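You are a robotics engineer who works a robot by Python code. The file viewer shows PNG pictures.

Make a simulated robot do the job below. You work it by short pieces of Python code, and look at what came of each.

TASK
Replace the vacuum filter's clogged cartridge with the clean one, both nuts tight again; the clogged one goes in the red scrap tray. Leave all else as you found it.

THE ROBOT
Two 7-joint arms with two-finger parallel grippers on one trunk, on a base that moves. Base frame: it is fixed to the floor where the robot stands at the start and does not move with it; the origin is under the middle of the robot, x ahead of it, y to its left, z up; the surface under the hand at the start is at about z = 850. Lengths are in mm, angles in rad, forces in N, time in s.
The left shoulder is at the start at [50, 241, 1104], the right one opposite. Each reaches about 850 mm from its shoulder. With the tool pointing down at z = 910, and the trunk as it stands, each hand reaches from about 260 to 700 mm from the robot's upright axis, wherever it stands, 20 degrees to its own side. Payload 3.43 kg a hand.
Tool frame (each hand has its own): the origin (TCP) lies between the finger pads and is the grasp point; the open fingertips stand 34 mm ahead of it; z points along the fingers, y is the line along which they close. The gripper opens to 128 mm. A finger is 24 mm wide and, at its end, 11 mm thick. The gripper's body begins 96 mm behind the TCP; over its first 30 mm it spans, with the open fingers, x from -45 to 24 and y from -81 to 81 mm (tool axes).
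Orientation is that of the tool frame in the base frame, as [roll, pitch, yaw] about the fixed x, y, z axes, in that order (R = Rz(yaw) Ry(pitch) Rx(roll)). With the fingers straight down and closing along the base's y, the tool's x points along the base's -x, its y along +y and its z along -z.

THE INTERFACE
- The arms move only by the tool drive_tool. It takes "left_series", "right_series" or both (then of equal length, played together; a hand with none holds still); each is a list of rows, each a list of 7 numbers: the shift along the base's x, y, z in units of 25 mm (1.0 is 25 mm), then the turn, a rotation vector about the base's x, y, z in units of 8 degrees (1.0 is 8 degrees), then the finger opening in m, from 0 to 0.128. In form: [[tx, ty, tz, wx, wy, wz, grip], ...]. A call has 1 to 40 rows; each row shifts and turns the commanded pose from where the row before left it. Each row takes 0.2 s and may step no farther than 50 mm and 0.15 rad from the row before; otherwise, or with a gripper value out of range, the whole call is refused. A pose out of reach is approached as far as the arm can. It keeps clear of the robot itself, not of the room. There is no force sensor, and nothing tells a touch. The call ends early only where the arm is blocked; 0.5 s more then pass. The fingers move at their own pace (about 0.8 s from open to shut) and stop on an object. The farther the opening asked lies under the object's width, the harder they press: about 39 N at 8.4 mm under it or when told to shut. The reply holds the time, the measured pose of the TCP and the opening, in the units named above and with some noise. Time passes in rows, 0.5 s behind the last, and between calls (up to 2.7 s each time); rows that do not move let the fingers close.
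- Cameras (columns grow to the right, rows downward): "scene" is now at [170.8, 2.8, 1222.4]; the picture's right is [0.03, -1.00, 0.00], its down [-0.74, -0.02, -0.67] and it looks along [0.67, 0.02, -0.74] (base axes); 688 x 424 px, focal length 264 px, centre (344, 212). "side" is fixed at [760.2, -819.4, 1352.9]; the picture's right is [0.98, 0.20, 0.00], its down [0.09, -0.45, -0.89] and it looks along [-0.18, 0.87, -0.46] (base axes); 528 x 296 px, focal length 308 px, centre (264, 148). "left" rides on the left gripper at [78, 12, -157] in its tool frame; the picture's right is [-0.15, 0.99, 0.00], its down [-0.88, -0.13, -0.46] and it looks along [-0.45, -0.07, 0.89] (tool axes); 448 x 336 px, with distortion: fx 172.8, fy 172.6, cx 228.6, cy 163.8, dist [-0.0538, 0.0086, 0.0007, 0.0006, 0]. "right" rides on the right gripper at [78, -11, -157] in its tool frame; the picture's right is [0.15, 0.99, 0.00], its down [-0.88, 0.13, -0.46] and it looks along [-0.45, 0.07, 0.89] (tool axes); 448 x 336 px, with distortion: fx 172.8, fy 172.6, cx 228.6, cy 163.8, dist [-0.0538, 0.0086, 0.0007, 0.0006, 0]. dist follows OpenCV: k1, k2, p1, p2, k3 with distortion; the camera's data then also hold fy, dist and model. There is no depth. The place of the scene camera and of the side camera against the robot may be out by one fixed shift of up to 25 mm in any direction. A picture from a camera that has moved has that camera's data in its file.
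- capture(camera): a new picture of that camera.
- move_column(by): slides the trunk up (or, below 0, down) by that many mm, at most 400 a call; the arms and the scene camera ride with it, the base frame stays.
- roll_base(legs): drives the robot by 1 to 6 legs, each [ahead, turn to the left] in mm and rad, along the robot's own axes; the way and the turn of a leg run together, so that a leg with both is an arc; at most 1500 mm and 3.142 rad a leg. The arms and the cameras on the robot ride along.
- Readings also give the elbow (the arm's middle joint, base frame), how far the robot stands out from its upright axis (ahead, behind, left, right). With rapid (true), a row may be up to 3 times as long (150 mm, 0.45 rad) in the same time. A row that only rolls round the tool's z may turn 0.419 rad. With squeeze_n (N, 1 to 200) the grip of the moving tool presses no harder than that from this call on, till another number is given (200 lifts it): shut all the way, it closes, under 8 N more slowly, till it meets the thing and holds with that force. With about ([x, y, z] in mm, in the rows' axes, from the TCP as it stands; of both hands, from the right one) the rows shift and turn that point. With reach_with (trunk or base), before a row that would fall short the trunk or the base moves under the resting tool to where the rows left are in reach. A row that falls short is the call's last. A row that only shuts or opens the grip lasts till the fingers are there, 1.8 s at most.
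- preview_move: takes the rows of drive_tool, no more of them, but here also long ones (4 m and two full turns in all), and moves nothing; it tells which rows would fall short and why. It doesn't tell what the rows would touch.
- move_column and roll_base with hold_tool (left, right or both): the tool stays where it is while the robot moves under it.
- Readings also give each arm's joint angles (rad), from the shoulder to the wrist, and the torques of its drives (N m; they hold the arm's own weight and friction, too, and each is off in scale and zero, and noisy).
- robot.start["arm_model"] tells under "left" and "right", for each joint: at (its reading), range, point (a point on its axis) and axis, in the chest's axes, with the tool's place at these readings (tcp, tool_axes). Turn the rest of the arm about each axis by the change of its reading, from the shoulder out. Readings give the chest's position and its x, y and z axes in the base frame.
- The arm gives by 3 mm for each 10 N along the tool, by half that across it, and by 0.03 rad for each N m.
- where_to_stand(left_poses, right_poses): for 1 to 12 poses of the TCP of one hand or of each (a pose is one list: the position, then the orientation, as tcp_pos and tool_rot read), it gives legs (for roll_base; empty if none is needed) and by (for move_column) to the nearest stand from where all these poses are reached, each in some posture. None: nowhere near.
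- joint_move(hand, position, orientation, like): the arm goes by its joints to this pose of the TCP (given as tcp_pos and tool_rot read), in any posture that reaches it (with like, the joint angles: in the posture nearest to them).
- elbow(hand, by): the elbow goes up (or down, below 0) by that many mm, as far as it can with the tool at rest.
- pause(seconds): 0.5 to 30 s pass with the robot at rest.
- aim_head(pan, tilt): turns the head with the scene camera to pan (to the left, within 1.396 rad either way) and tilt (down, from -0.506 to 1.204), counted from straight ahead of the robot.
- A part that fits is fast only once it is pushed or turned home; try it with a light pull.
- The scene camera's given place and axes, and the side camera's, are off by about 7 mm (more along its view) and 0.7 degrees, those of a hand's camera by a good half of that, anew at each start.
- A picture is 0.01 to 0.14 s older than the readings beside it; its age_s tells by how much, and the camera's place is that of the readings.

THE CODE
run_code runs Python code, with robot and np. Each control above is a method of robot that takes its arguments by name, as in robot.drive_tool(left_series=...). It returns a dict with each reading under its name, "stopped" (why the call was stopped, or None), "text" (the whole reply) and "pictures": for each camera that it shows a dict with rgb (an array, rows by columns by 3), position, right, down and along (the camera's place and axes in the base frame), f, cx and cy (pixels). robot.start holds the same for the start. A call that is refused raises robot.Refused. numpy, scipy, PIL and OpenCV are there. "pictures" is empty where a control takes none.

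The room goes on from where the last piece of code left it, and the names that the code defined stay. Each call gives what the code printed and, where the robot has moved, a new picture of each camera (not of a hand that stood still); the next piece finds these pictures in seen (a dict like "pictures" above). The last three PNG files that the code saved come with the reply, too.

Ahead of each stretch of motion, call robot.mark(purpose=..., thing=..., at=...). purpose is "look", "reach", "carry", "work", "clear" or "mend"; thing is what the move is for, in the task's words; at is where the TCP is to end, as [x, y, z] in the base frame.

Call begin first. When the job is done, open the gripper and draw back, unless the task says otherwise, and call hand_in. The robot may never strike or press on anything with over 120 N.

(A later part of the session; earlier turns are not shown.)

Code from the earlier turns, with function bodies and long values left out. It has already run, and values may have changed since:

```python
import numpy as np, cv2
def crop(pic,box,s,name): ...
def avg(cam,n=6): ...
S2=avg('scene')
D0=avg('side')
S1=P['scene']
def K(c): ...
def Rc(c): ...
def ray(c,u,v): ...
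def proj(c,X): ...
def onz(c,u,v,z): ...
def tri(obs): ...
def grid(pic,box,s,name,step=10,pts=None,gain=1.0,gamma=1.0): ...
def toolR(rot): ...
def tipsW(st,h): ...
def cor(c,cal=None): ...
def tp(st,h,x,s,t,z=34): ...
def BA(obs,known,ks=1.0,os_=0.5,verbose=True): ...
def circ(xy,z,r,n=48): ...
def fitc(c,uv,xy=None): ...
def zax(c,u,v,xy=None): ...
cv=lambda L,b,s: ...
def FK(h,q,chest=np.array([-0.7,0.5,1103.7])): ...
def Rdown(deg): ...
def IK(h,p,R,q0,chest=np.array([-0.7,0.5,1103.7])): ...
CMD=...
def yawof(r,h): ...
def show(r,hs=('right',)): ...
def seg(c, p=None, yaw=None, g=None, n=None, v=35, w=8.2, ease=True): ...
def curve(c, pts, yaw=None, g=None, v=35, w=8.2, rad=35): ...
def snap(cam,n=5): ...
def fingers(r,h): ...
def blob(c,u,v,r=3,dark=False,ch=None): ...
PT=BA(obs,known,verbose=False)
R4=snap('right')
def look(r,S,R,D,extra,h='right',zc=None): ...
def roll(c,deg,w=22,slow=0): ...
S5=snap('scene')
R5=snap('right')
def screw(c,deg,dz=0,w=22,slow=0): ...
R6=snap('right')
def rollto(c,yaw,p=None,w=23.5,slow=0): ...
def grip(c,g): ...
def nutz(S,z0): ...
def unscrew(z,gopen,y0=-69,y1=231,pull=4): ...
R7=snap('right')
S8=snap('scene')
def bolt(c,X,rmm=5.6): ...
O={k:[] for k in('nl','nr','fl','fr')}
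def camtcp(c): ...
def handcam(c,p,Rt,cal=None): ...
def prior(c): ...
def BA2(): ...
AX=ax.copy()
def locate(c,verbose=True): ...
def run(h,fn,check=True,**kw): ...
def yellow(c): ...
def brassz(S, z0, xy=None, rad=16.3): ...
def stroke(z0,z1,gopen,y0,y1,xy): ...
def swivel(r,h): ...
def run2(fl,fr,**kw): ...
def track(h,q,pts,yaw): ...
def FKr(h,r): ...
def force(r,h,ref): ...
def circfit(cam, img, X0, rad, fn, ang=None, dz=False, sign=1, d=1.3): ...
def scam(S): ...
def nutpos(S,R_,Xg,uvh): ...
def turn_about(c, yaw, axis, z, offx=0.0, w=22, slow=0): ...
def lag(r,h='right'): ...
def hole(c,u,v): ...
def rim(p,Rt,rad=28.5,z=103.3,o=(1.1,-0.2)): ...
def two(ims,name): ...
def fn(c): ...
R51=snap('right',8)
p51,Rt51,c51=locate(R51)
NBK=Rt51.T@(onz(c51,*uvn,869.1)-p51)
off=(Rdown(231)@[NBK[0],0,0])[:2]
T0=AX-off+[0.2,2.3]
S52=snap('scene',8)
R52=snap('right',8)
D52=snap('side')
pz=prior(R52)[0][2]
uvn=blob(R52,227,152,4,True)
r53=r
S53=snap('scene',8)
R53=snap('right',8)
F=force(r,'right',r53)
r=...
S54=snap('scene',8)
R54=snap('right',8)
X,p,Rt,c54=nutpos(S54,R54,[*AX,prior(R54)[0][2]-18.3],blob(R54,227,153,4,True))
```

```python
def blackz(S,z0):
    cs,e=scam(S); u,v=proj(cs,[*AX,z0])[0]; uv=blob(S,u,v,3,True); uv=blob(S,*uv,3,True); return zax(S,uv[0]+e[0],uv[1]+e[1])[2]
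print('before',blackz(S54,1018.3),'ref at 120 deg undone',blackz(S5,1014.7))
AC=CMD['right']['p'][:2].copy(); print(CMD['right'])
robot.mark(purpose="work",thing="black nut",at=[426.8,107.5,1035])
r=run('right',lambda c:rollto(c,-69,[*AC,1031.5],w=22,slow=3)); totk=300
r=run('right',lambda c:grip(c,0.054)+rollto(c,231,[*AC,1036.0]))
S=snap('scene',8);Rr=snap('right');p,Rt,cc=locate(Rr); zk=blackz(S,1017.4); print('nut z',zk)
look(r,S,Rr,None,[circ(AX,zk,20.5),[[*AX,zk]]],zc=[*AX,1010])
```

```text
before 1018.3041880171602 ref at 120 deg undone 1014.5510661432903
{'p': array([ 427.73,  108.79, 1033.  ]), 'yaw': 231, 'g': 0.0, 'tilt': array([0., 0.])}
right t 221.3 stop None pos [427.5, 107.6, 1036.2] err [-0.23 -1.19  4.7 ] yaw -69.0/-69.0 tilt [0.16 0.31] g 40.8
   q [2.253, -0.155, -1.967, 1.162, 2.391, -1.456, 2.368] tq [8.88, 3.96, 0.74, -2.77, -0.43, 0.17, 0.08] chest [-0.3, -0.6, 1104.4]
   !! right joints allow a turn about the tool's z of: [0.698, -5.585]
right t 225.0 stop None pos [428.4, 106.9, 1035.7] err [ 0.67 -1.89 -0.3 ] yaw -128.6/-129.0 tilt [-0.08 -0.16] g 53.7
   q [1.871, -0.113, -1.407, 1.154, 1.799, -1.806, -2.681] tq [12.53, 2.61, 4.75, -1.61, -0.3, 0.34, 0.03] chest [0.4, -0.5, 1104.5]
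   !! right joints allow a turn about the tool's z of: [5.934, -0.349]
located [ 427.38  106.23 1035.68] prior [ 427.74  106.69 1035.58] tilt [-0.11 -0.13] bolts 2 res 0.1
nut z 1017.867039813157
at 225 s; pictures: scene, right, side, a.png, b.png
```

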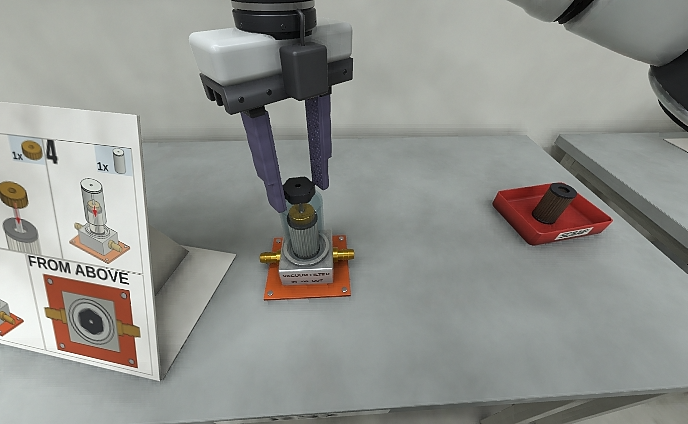

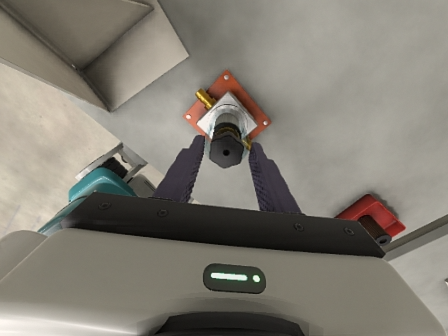

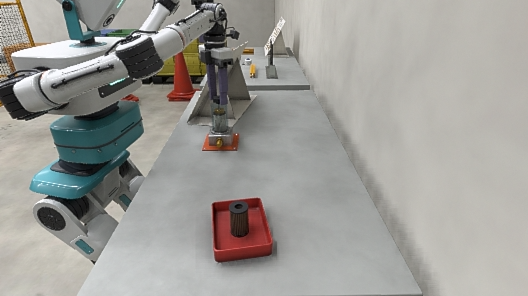

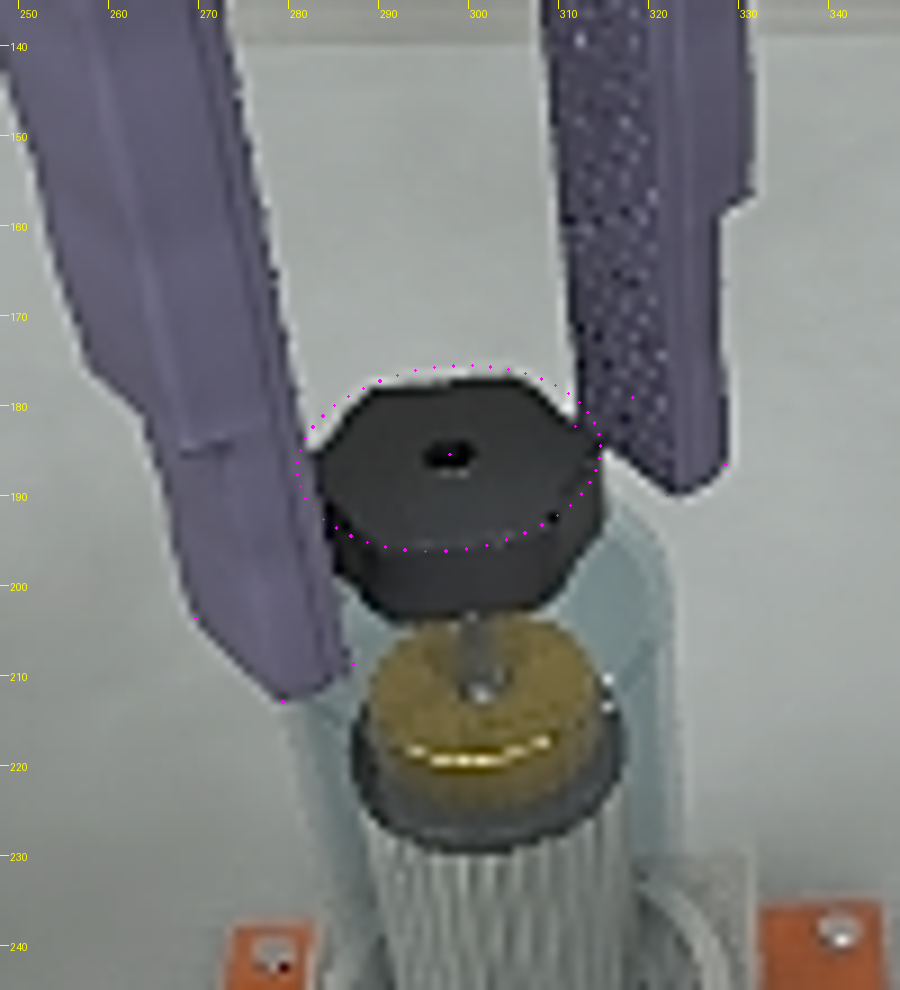

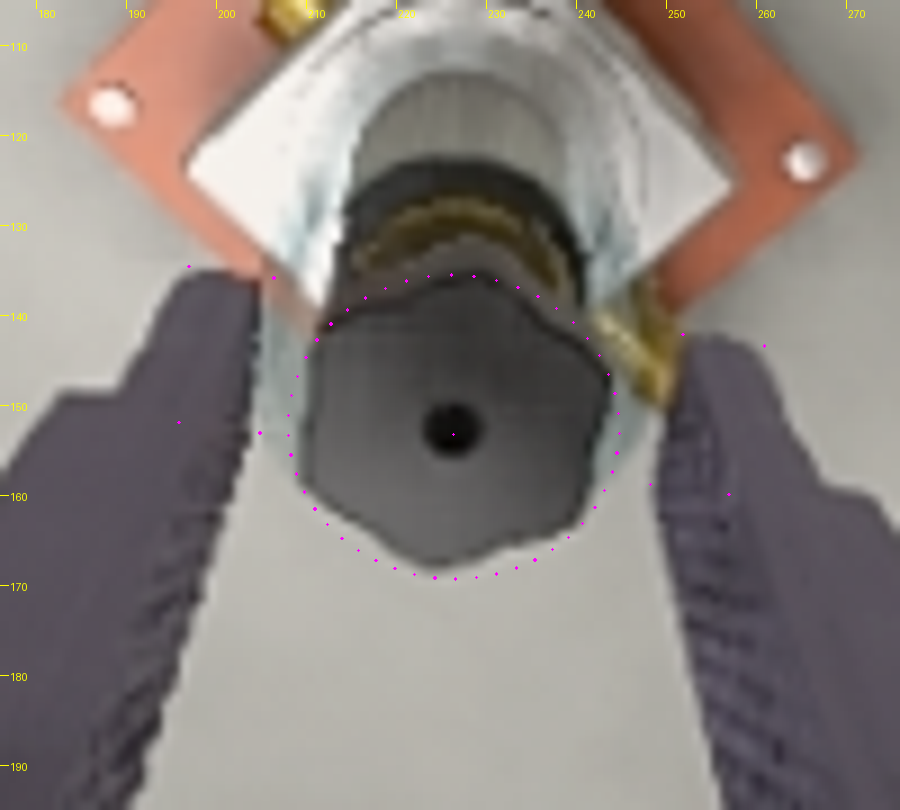

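```python
for i in range(3):
    z0=CMD['right']['p'][2]
    r=run('right',lambda c:grip(c,0.0)+rollto(c,-69,[*AC,z0-2.2])); totk+=300
    if r['stopped'] or abs(r['right_joint torques'][6])>0.25: print('tight?'); break
    r=run('right',lambda c:grip(c,0.054)+rollto(c,231,[*AC,z0-0.6]))
    S=snap('scene',8);Rr=snap('right');p,Rt,cc=locate(Rr); z=blackz(S,zk-0.8); print('total',totk,'nut z',z); dz=zk-z; zk=z
    if dz<0.3 or zk<1015.3: break
look(r,S,Rr,None,[circ(AX,zk,20.5),[[*AX,zk]]],zc=[*AX,1010])
```

```text
right t 228.7 stop None pos [427.8, 106.9, 1035.6] err [ 0.07 -1.89  1.8 ] yaw -69.2/-69.0 tilt [-0.04 -0.14] g 40.6
   q [2.241, -0.154, -1.95, 1.157, 2.37, -1.471, 2.381] tq [11.53, 5.21, 1.79, -4.09, -0.52, -0.16, 0.1] chest [0.2, -0.2, 1104.4]
   !! right joints allow a turn about the tool's z of: [0.698, -5.585]
right t 232.4 stop None pos [426.9, 106.2, 1034.3] err [-0.83 -2.59 -1.1 ] yaw -128.8/-129.0 tilt [ 0.19 -0.  ] g 53.6
   q [1.878, -0.11, -1.412, 1.166, 1.806, -1.799, -2.672] tq [12.37, 2.56, 4.45, -1.62, -0.3, 0.38, 0.07] chest [-0.5, 1.6, 1102.9]
   !! right joints allow a turn about the tool's z of: [5.934, -0.349]
located [ 425.79  105.52 1033.74] prior [ 426.48  105.78 1033.61] tilt [ 0.21 -0.01] bolts 3 res 0.13
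total 600 nut z 1016.9864126367264
right t 236.2 stop None pos [427.3, 107.1, 1033.4] err [-0.43 -1.69  0.2 ] yaw -69.2/-69.0 tilt [-0.01 -0.07] g 40.8
   q [2.241, -0.152, -1.953, 1.164, 2.372, -1.464, 2.382] tq [11.2, 4.89, 2.3, -4.01, -0.03, -0.39, 0.07] chest [-0.5, 0.8, 1103.8]
   !! right joints allow a turn about the tool's z of: [0.698, -5.585]
right t 239.7 stop None pos [427.8, 107.4, 1033.0] err [ 0.07 -1.39 -1.8 ] yaw -128.6/-129.0 tilt [0.06 0.02] g 53.6
   q [1.859, -0.115, -1.4, 1.161, 1.784, -1.806, -2.674] tq [12.37, 1.78, 4.51, -2.02, -0.28, 0.29, 0.03] chest [-0.6, -0.8, 1104.8]
   !! right joints allow a turn about the tool's z of: [5.934, -0.349]
located [ 427.5   106.78 1033.15] prior [ 427.05  107.12 1032.94] tilt [ 0.06 -0.04] bolts 3 res 0.09
total 900 nut z 1015.9384420896083
right t 243.3 stop None pos [427.6, 107.7, 1031.8] err [-0.13 -1.09 -0.8 ] yaw -69.2/-69.0 tilt [-0.11  0.02] g 40.7
   q [2.227, -0.15, -1.943, 1.164, 2.356, -1.466, 2.389] tq [10.77, 5.17, 1.86, -4.54, -0.44, -0.25, 0.08] chest [-0.8, -0.5, 1104.8]
   !! right joints allow a turn about the tool's z of: [0.698, -5.585]
right t 246.8 stop None pos [428.7, 105.9, 1032.9] err [ 0.97 -2.89 -1.3 ] yaw -128.7/-129.0 tilt [ 0.2  -0.08] g 53.7
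   q [1.861, -0.112, -1.4, 1.164, 1.784, -1.806, -2.672] tq [12.94, 2.43, 4.66, -1.57, -0.21, 0.27, 0.08] chest [-0.5, -0.8, 1104.3]
   !! right joints allow a turn about the tool's z of: [5.934, -0.349]
located [ 427.05  106.04 1032.93] prior [ 427.63  105.78 1032.82] tilt [ 0.16 -0.09] bolts 2 res 0.07
total 1200 nut z 1014.8932739715108
at 247 s; pictures: scene, right, side, a.png, b.png
```

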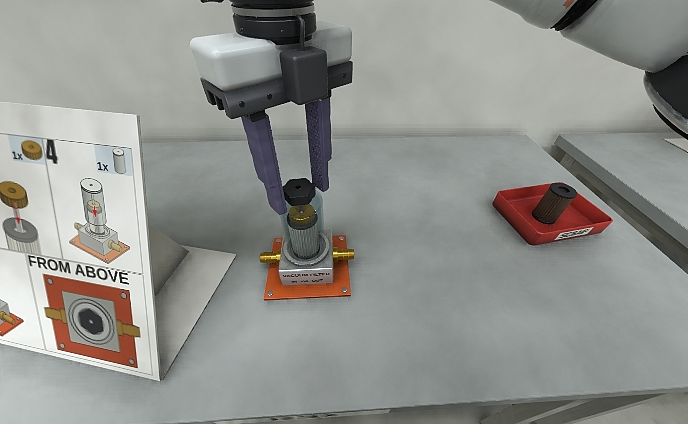

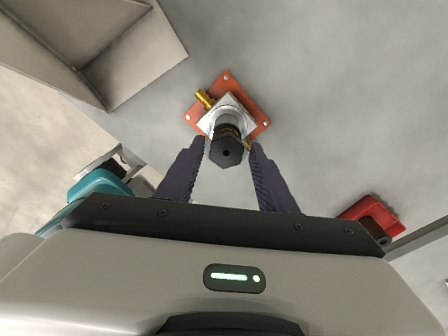

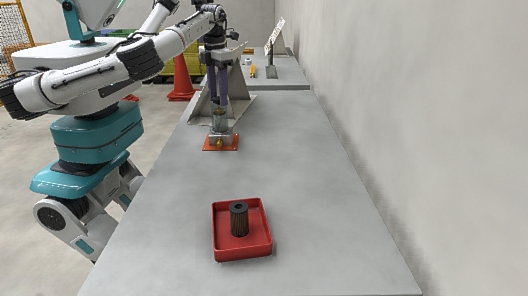

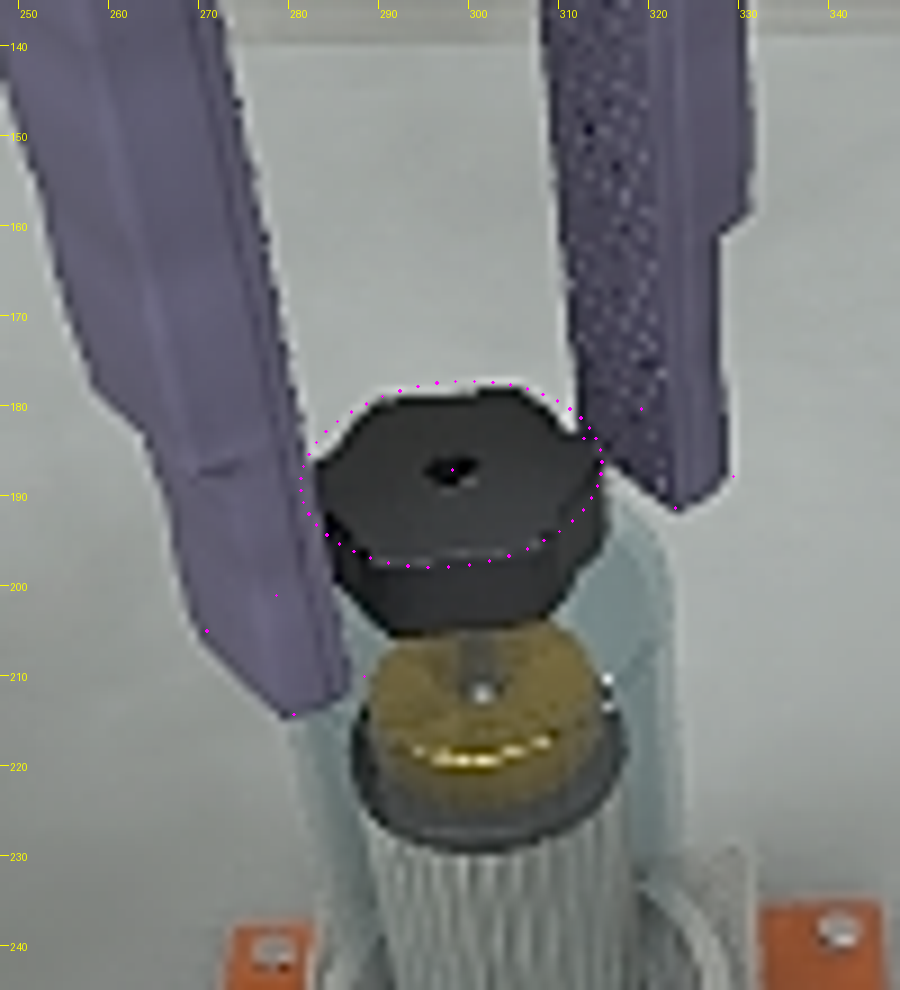

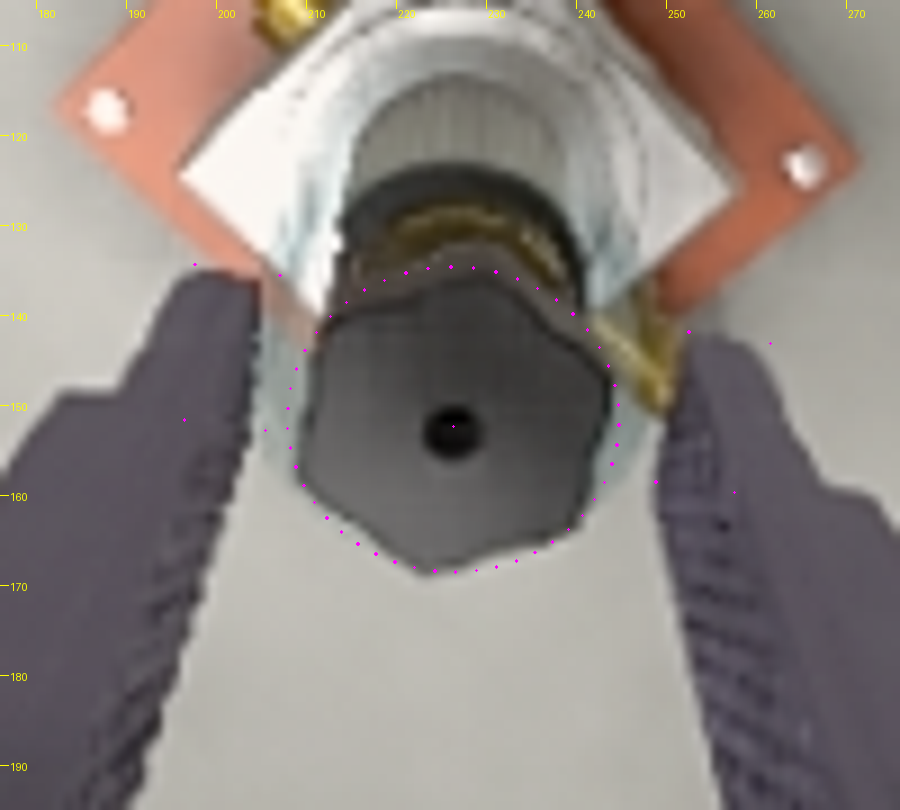

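```python
r=run('right',lambda c:grip(c,0.0)+rollto(c,31,[*AC,1033.4],w=20))
while abs(r['right_joint torques'][6])<0.25 and not r['stopped'] and CMD['right']['yaw']>-65:
    r=run('right',lambda c:roll(c,-20,w=10)); print('LAG',lag(r),'T7',r['right_joint torques'][6])
def hexang(S,z):
    # direction of the nut's corners, from the far edge of its top face
    c=cor(S); cs,e=scam(S); G=S['rgb'].astype(np.float32).mean(2); return None
Sa=snap('scene',8);Ra=snap('right',8); print(blackz(Sa,1014.3))
look(r,Sa,Ra,None,[[[*AX,1014.3]]],zc=[*AX,1010])
```

```text
right t 249.9 stop None pos [428.0, 108.6, 1032.3] err [ 0.27 -0.19 -1.1 ] yaw 30.9/31.0 tilt [0.03 0.06] g 40.6
   q [2.059, -0.108, -1.693, 1.162, 2.084, -1.609, 0.749] tq [11.16, 3.18, 2.26, -2.69, -0.36, -0.28, 0.08] chest [-0.8, -0.5, 1104.7]
   !! right joints allow a turn about the tool's z of: [2.443, -3.84]
right t 250.8 stop None pos [428.1, 108.5, 1032.2] err [ 0.37 -0.29 -1.2 ] yaw 10.8/11.0 tilt [ 0.19 -0.06] g 40.6
   q [2.093, -0.112, -1.737, 1.162, 2.133, -1.583, 1.084] tq [11.69, 3.91, 3.05, -2.55, 0.07, -0.44, 0.08] chest [-0.1, 1.0, 1104.0]
   !! right joints allow a turn about the tool's z of: [2.094, -4.189]
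LAG -0.19471065893966966 T7 0.08
right t 251.5 stop None pos [428.1, 108.3, 1032.2] err [ 0.37 -0.49 -1.2 ] yaw -9.2/-9.0 tilt [ 0.05 -0.04] g 40.6
   q [2.112, -0.115, -1.765, 1.162, 2.161, -1.567, 1.422] tq [11.75, 4.14, 2.95, -2.7, 0.0, -0.32, 0.15] chest [-0.1, 0.9, 1104.1]
   !! right joints allow a turn about the tool's z of: [1.745, -4.538]
LAG -0.20131522804933866 T7 0.15
right t 252.2 stop None pos [428.0, 108.2, 1032.1] err [ 0.27 -0.59 -1.3 ] yaw -28.7/-29.0 tilt [ 0.22 -0.08] g 40.6
   q [2.15, -0.126, -1.819, 1.162, 2.22, -1.538, 1.74] tq [12.32, 3.87, 3.14, -3.7, 0.13, -0.18, 0.36] chest [0.1, 0.7, 1103.8]
   !! right joints allow a turn about the tool's z of: [1.396, -4.887]
LAG 0.2609937403886704 T7 0.36
1014.3470473189439
at 252 s; pictures: scene, right, side, a.png, b.png
```

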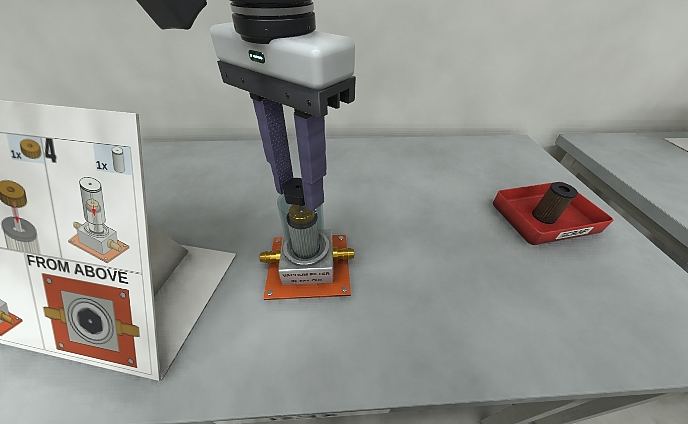

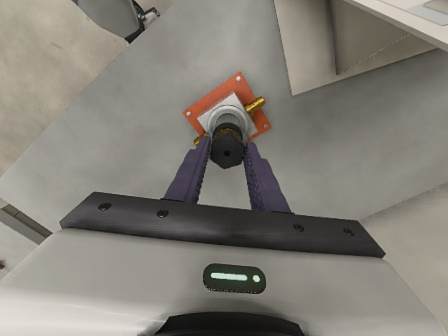

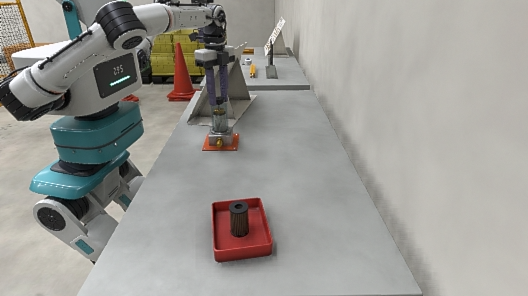

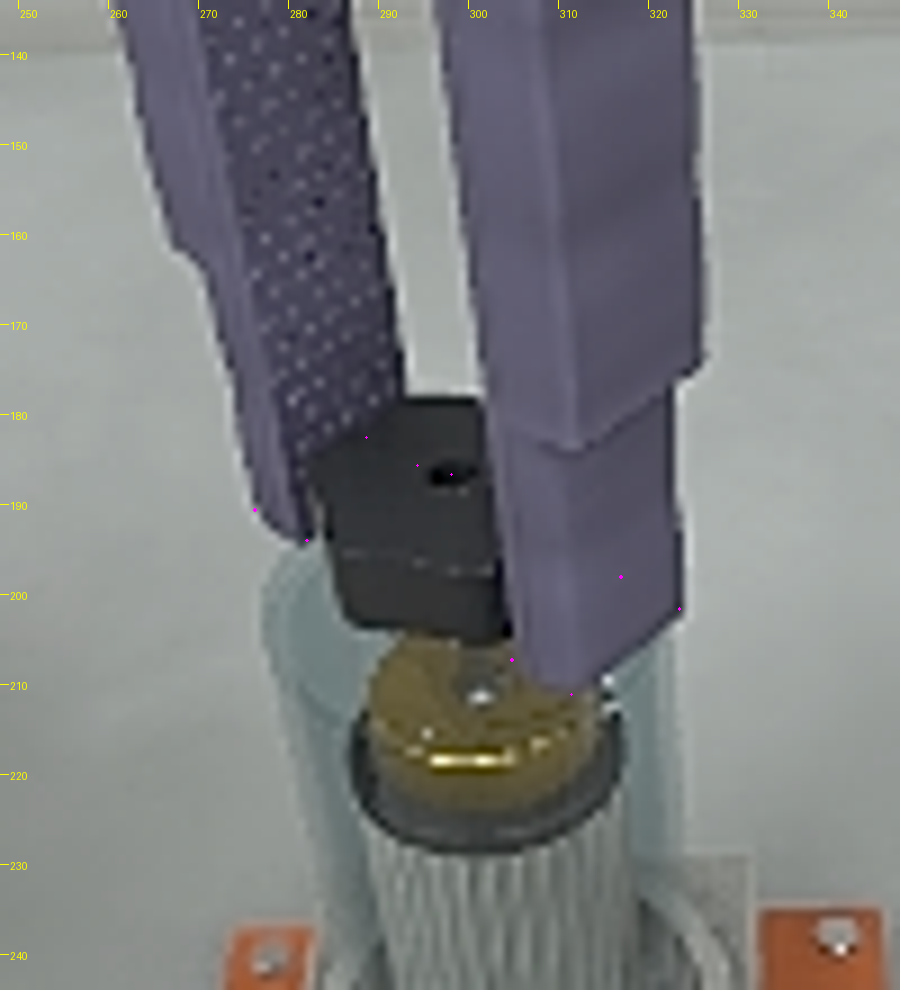

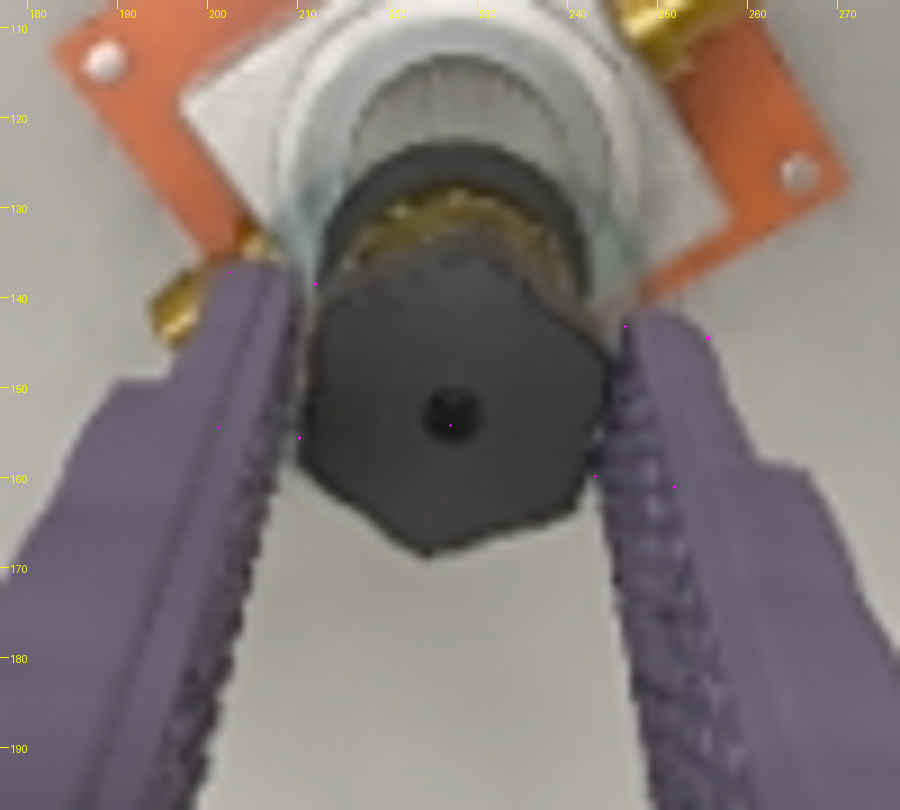

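```python
def nutang(Rr):
    # phase of the six-lobed outline in the hand picture's lower half, in the tool frame
    p,Rt=prior(Rr); c=handcam(Rr,p,Rt); X=onz(c,*blob(Rr,227,153,4,True),1014.3)
    G=Rr['rgb'].astype(np.float32).mean(2); A=np.radians(np.arange(128,232,2.)); rs=np.arange(14,24,0.1); out=[]
    for a in A:
        uv=proj(c,X+np.outer(rs,Rt@[np.cos(a),np.sin(a),0])).astype(np.float32)-.5
        v=cv2.remap(G,uv[:,0:1].copy(),uv[:,1:2].copy(),cv2.INTER_LINEAR)[:,0]; th=(v[:10].mean()+v[-10:].mean())/2; out.append(rs[np.argmax(v>th)])
    out=np.array(out); M=np.c_[np.ones(len(A)),np.cos(6*A),np.sin(6*A),np.sin(A)]; k=np.linalg.lstsq(M,out,rcond=None)[0]
    return np.degrees(np.arctan2(k[2],k[1]))/6
a0=nutang(Ra); print('phase',a0,'start picture',nutang(R4))
for i in range(3):
    r=run('right',lambda c:roll(c,-8,w=4)); Rr=snap('right',6); a=nutang(Rr); print('LAG',lag(r),'T7',r['right_joint torques'][6],'phase',a)
    if r['stopped'] or r['right_joint torques'][6]>0.9 or abs(a-a0)>4: break
look(r,None,Rr,None,[[[*AX,1014.3]]],zc=[*AX,1010])
```

```text
phase 2.475868387558091 start picture -1.4195674110018022
right t 252.9 stop None pos [427.9, 108.1, 1032.1] err [ 0.17 -0.69 -1.3 ] yaw -36.2/-37.0 tilt [ 0.03 -0.06] g 40.6
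   q [2.157, -0.126, -1.831, 1.164, 2.232, -1.529, 1.868] tq [11.11, 3.71, 2.72, -3.83, 0.23, -0.59, 0.49] chest [-0.0, 1.0, 1103.9]
   !! right joints allow a turn about the tool's z of: [1.222, -4.887]
LAG 0.8123726212888869 T7 0.49 phase 2.1815092553457314
right t 253.6 stop None pos [427.6, 108.3, 1032.0] err [-0.13 -0.49 -1.4 ] yaw -43.9/-45.0 tilt [0.27 0.03] g 40.7
   q [2.175, -0.131, -1.861, 1.169, 2.26, -1.508, 1.993] tq [11.47, 3.78, 2.41, -4.26, -0.04, 0.14, 0.59] chest [-0.0, 0.3, 1105.3]
   !! right joints allow a turn about the tool's z of: [1.047, -5.061]
LAG 1.078093876964914 T7 0.59 phase -0.4593900643989193
right t 254.3 stop None pos [428.3, 107.3, 1031.2] err [ 0.57 -1.49 -2.2 ] yaw -52.2/-53.0 tilt [ 0.1  -0.07] g 40.2
   q [2.185, -0.134, -1.876, 1.169, 2.278, -1.499, 2.131] tq [11.0, 4.41, 2.17, -3.75, -0.01, -0.18, 0.33] chest [0.1, 0.5, 1105.3]
   !! right joints allow a turn about the tool's z of: [0.873, -5.236]
LAG 0.7696562272350604 T7 0.33 phase -8.382083708265345
at 254 s; pictures: scene, right, side, b.png
```

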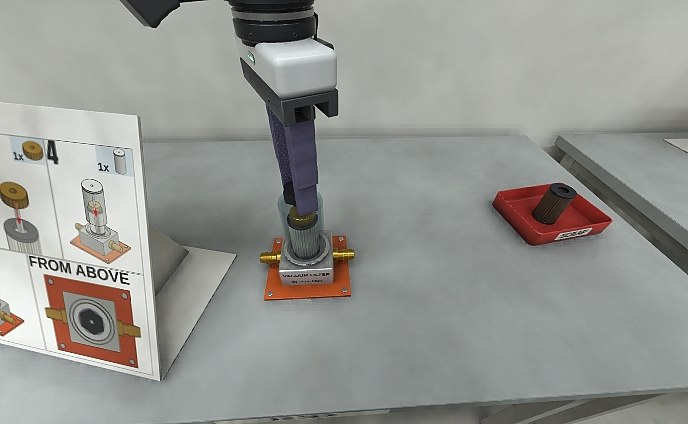

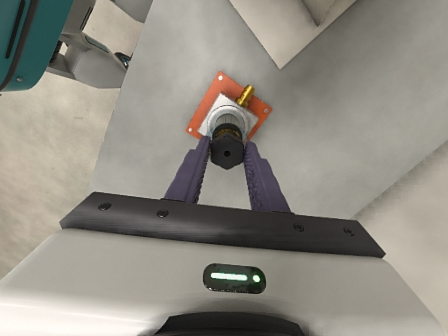

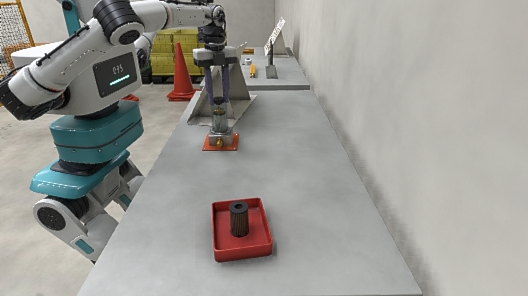

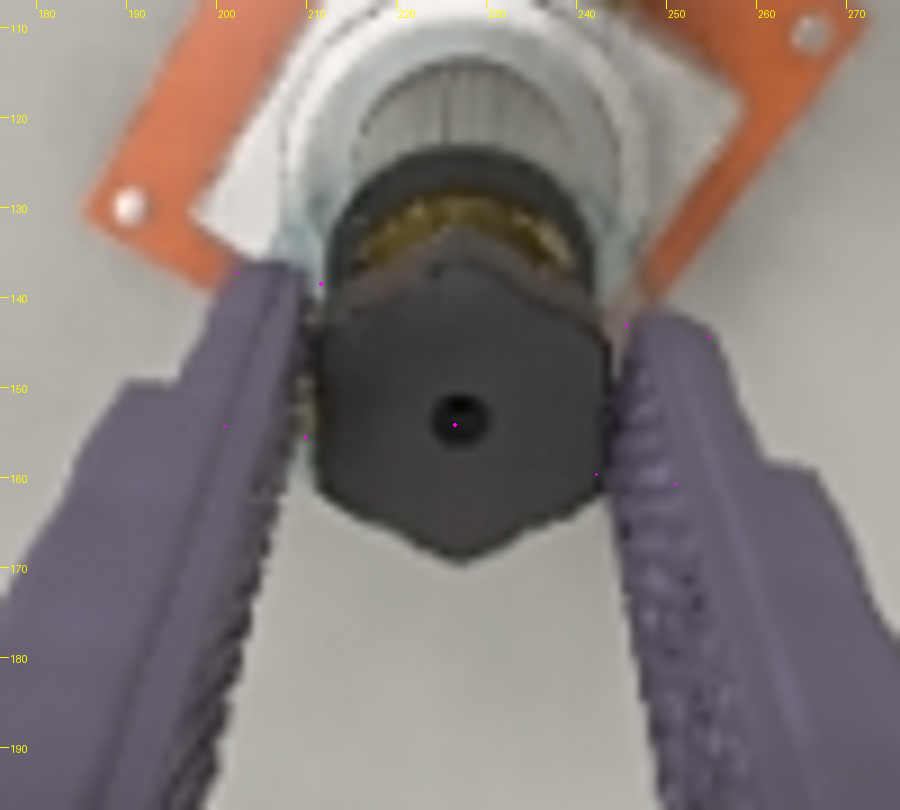

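```python
print([round(nutang(x),1) for x in (R4,R5,R6,R7)])
Sz=snap('scene',8); print(blackz(Sz,1014.3), blackz(S2,1014.3), blackz(S1,1014.3))
```

```text
[np.float64(-1.4), np.float64(0.7), np.float64(-0.4), np.float64(-0.3)]
1011.3081944902119 1014.1047739550268 1014.2759012486033
at 254 s; pictures: none, as the robot has not moved
```

```python
for i in range(2):
    r=run('right',lambda c:roll(c,-10,w=5)); Rr=snap('right',6); a=nutang(Rr); print('LAG',lag(r),'T7',r['right_joint torques'][6],'phase',a,'nut angle',(yawof(r,'right')-a+90)%60-90+60*0)
    if r['stopped'] or r['right_joint torques'][6]>0.7: break
look(r,None,Rr,None,[[[*AX,1014.3]]],zc=[*AX,1010])
```

```text
right t 254.9 stop None pos [428.1, 108.1, 1031.2] err [ 0.37 -0.69 -2.2 ] yaw -61.7/-63.0 tilt [0.29 0.02] g 40.0
   q [2.206, -0.14, -1.911, 1.171, 2.316, -1.478, 2.279] tq [10.97, 4.41, 2.2, -3.86, 0.16, 0.21, 0.72] chest [-0.1, 0.4, 1105.4]
   !! right joints allow a turn about the tool's z of: [0.698, -5.411]
LAG 1.3163109771992367 T7 0.72 phase -14.449531576715032 nut angle -47.23415744608572
at 255 s; pictures: scene, right, side, b.png
```

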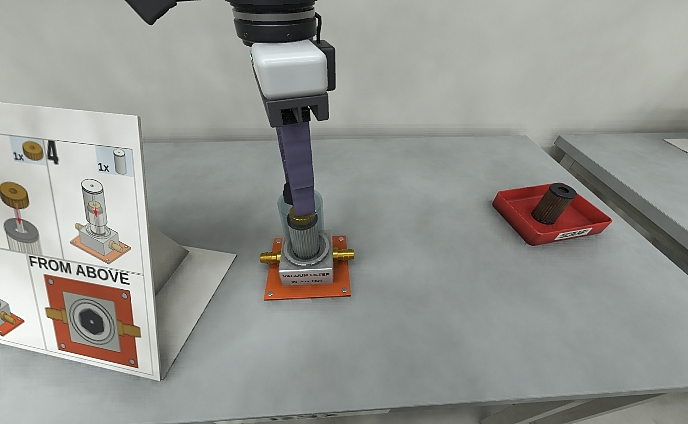

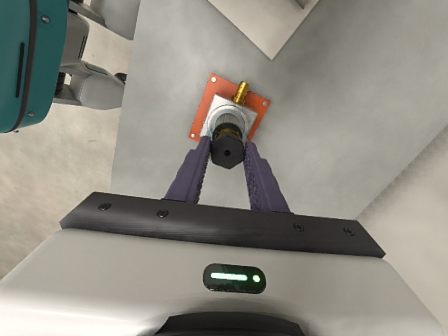

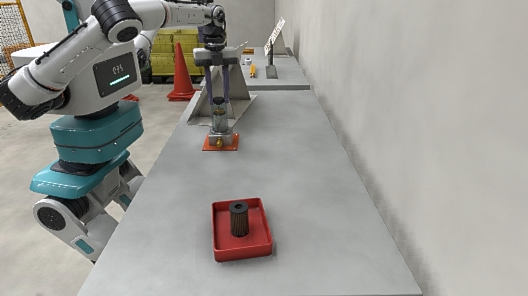

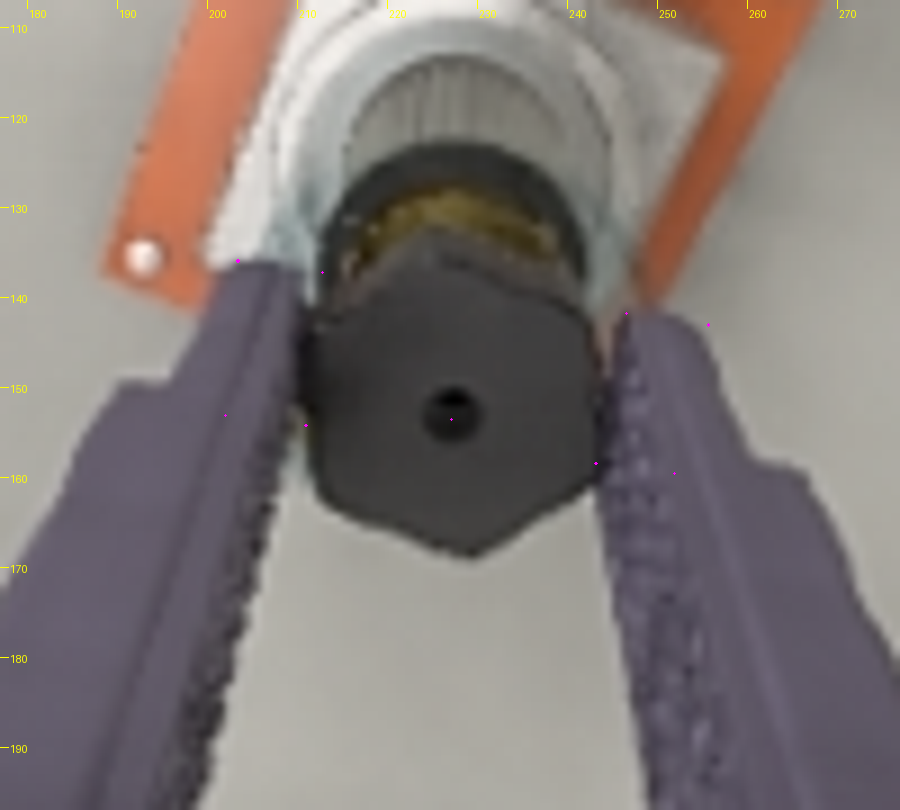

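```python
robot.mark(purpose="clear",thing="black nut",at=[400,-70,1140])
r=run('right',lambda c:grip(c,0.06)+seg(c,[*AC,1062],n=2,ease=False)+curve(c,[[*AC,1100],[400,-70,1140]],yaw=-20,g=0.1,v=26,rad=35))
SE=snap('scene',8);DE=snap('side',8)
print('black nut top',blackz(SE,1014.3),'start',blackz(S1,1014.3),'brass top',brassz(SE,974.5),'start',brassz(S8,974.5))
print([ (k,np.round(proj(cor(SE),PT[k])[0]-bolt(SE,PT[k]),1)) for k in O if bolt(SE,PT[k])])
two([grid(S1,(215,140,335,290),6,None,0),grid(SE,(245,160,365,310),6,None,0)],'a.png')
grid(SE,(0,80,688,424),2.3,'b.png',0,proj(cor(SE),np.array([PT['boardTR'],PT['boardBR'],PT['boardback'],[643.4,-229.7,884],[699.6,-372.4,884],[590.2,-416.5,884],[530.8,-270.7,884]])))
two([grid(D0,(170,30,300,270),4,None,0),grid(DE,(170,30,300,270),4,None,0)],'c.png')
```

```text
right t 258.2 stop None pos [401.9, -73.1, 1138.0] err [ 1.9 -3.1 -2. ] yaw -19.8/-20.0 tilt [-0.07  0.31] g 99.9
   q [2.337, 0.415, -1.721, 1.539, 2.271, -1.756, 1.524] tq [10.15, -0.48, 3.91, -4.46, -0.13, 0.2, 0.07] chest [0.4, -0.4, 1103.7]
   !! right joints allow a turn about the tool's z of: [1.92, -4.712]
black nut top 1014.2570222758206 start 1014.2759012486033 brass top 973.5896255189707 start 974.7098494709006
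[('nl', array([-0.1,  0. ])), ('nr', array([ 0. , -0.1])), ('fl', array([0.1, 0. ])), ('fr', array([-0.,  0.]))]
at 258 s; pictures: scene, right, side, a.png, b.png, c.png
```

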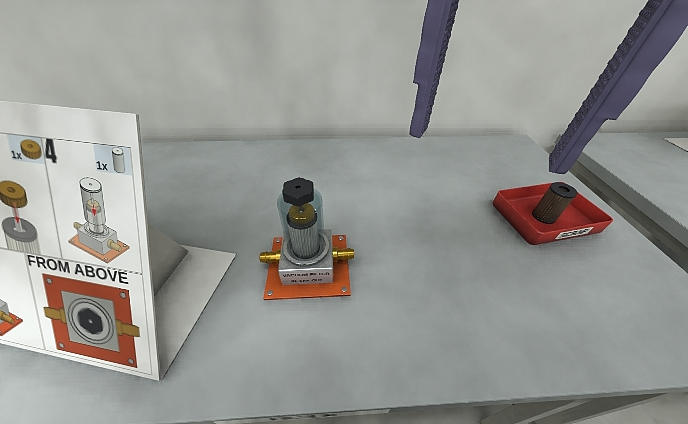

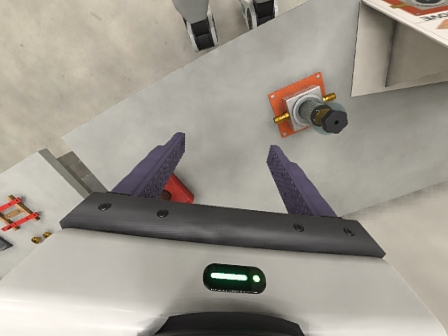

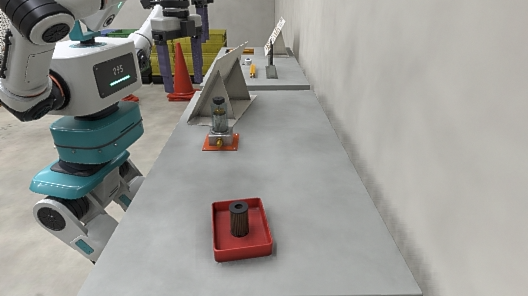

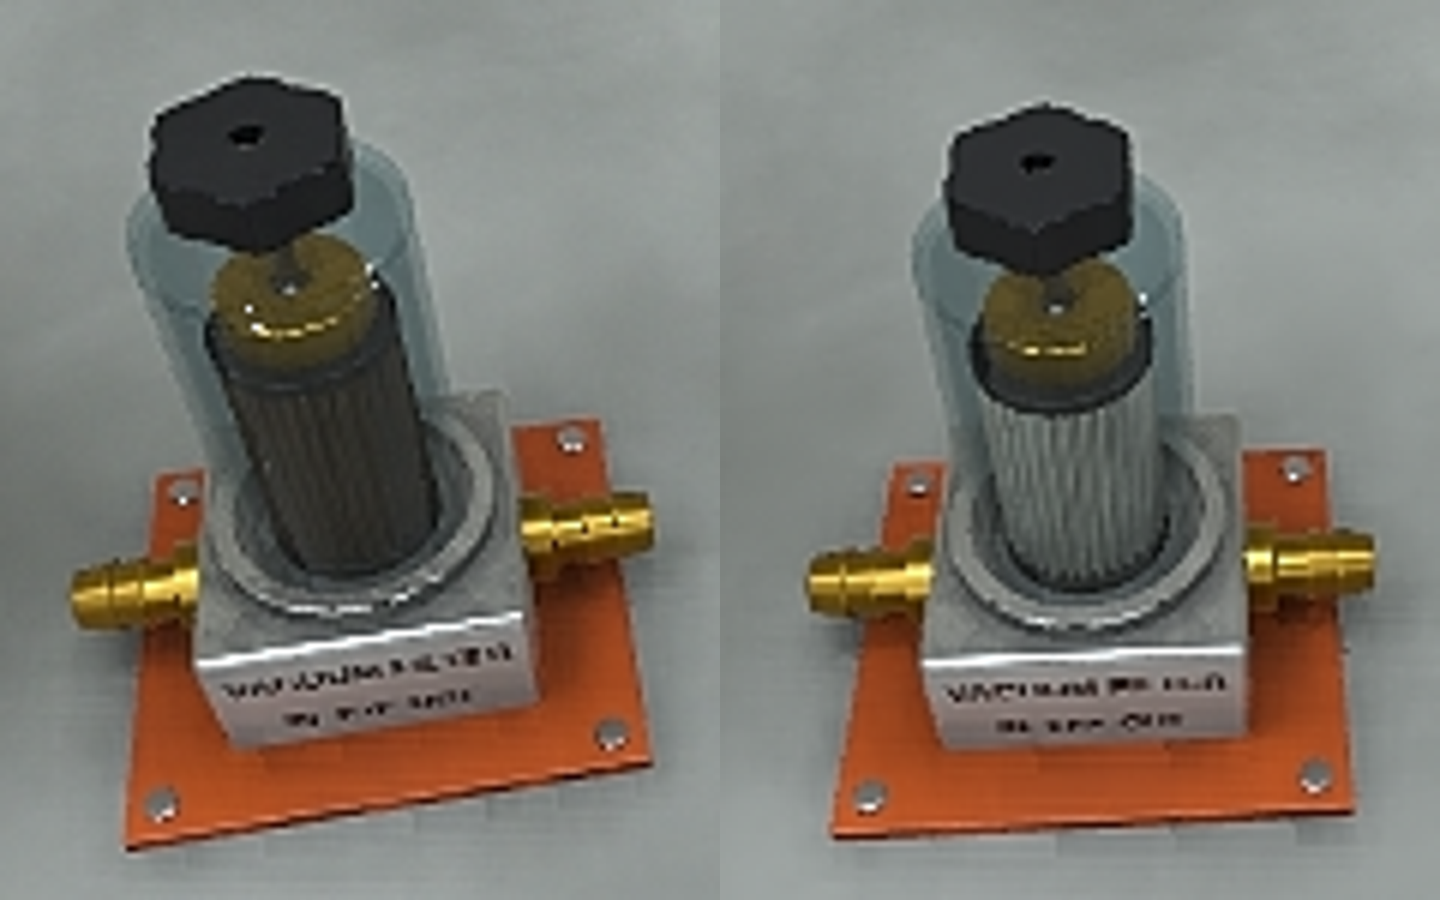

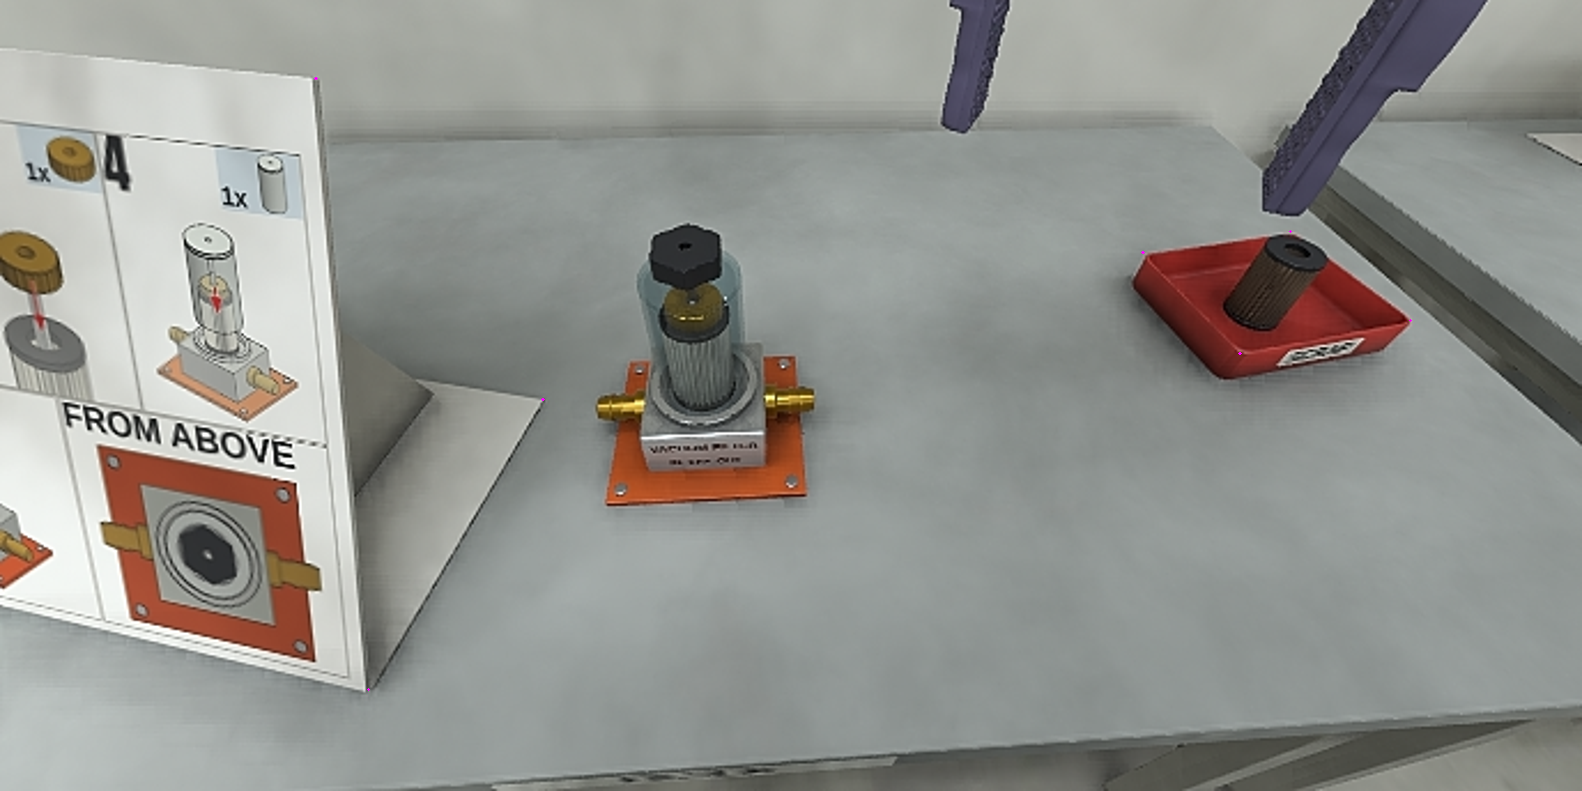

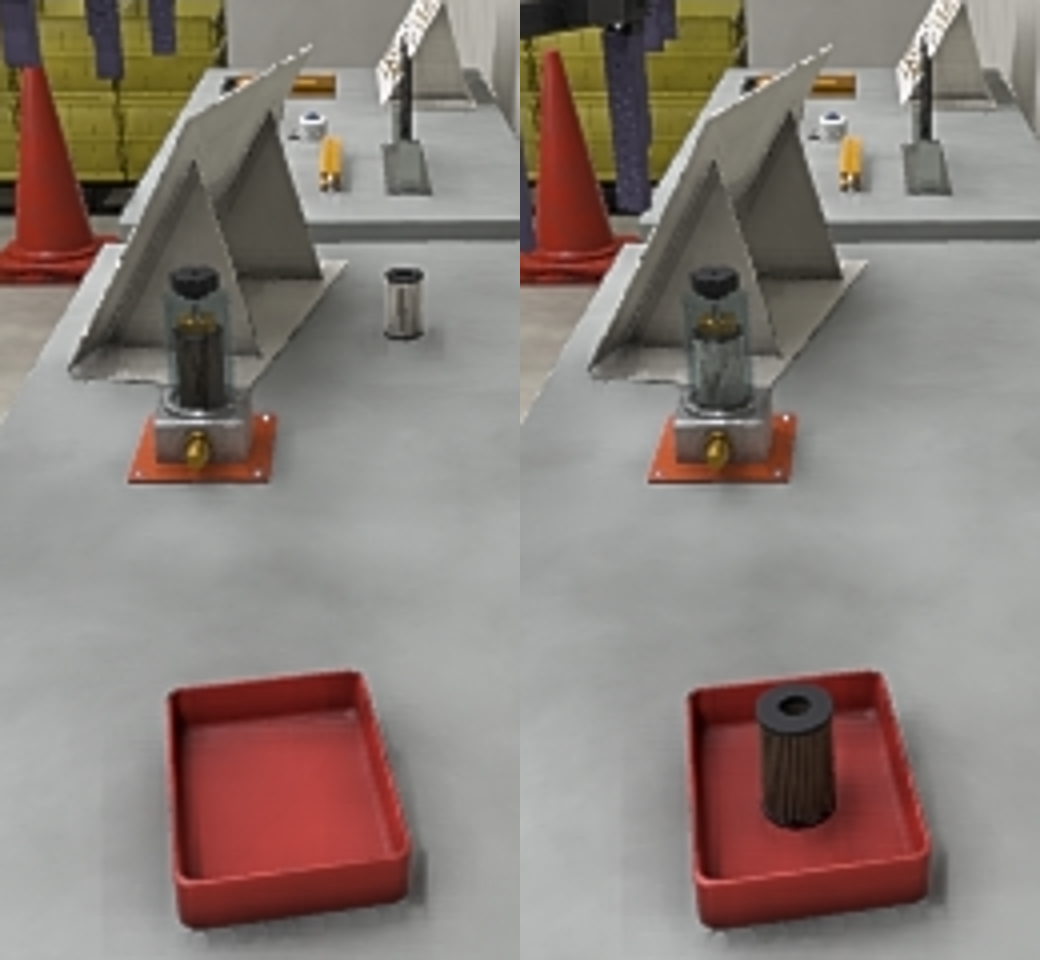

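Request:
hand_in()

```text
Handed in.
```

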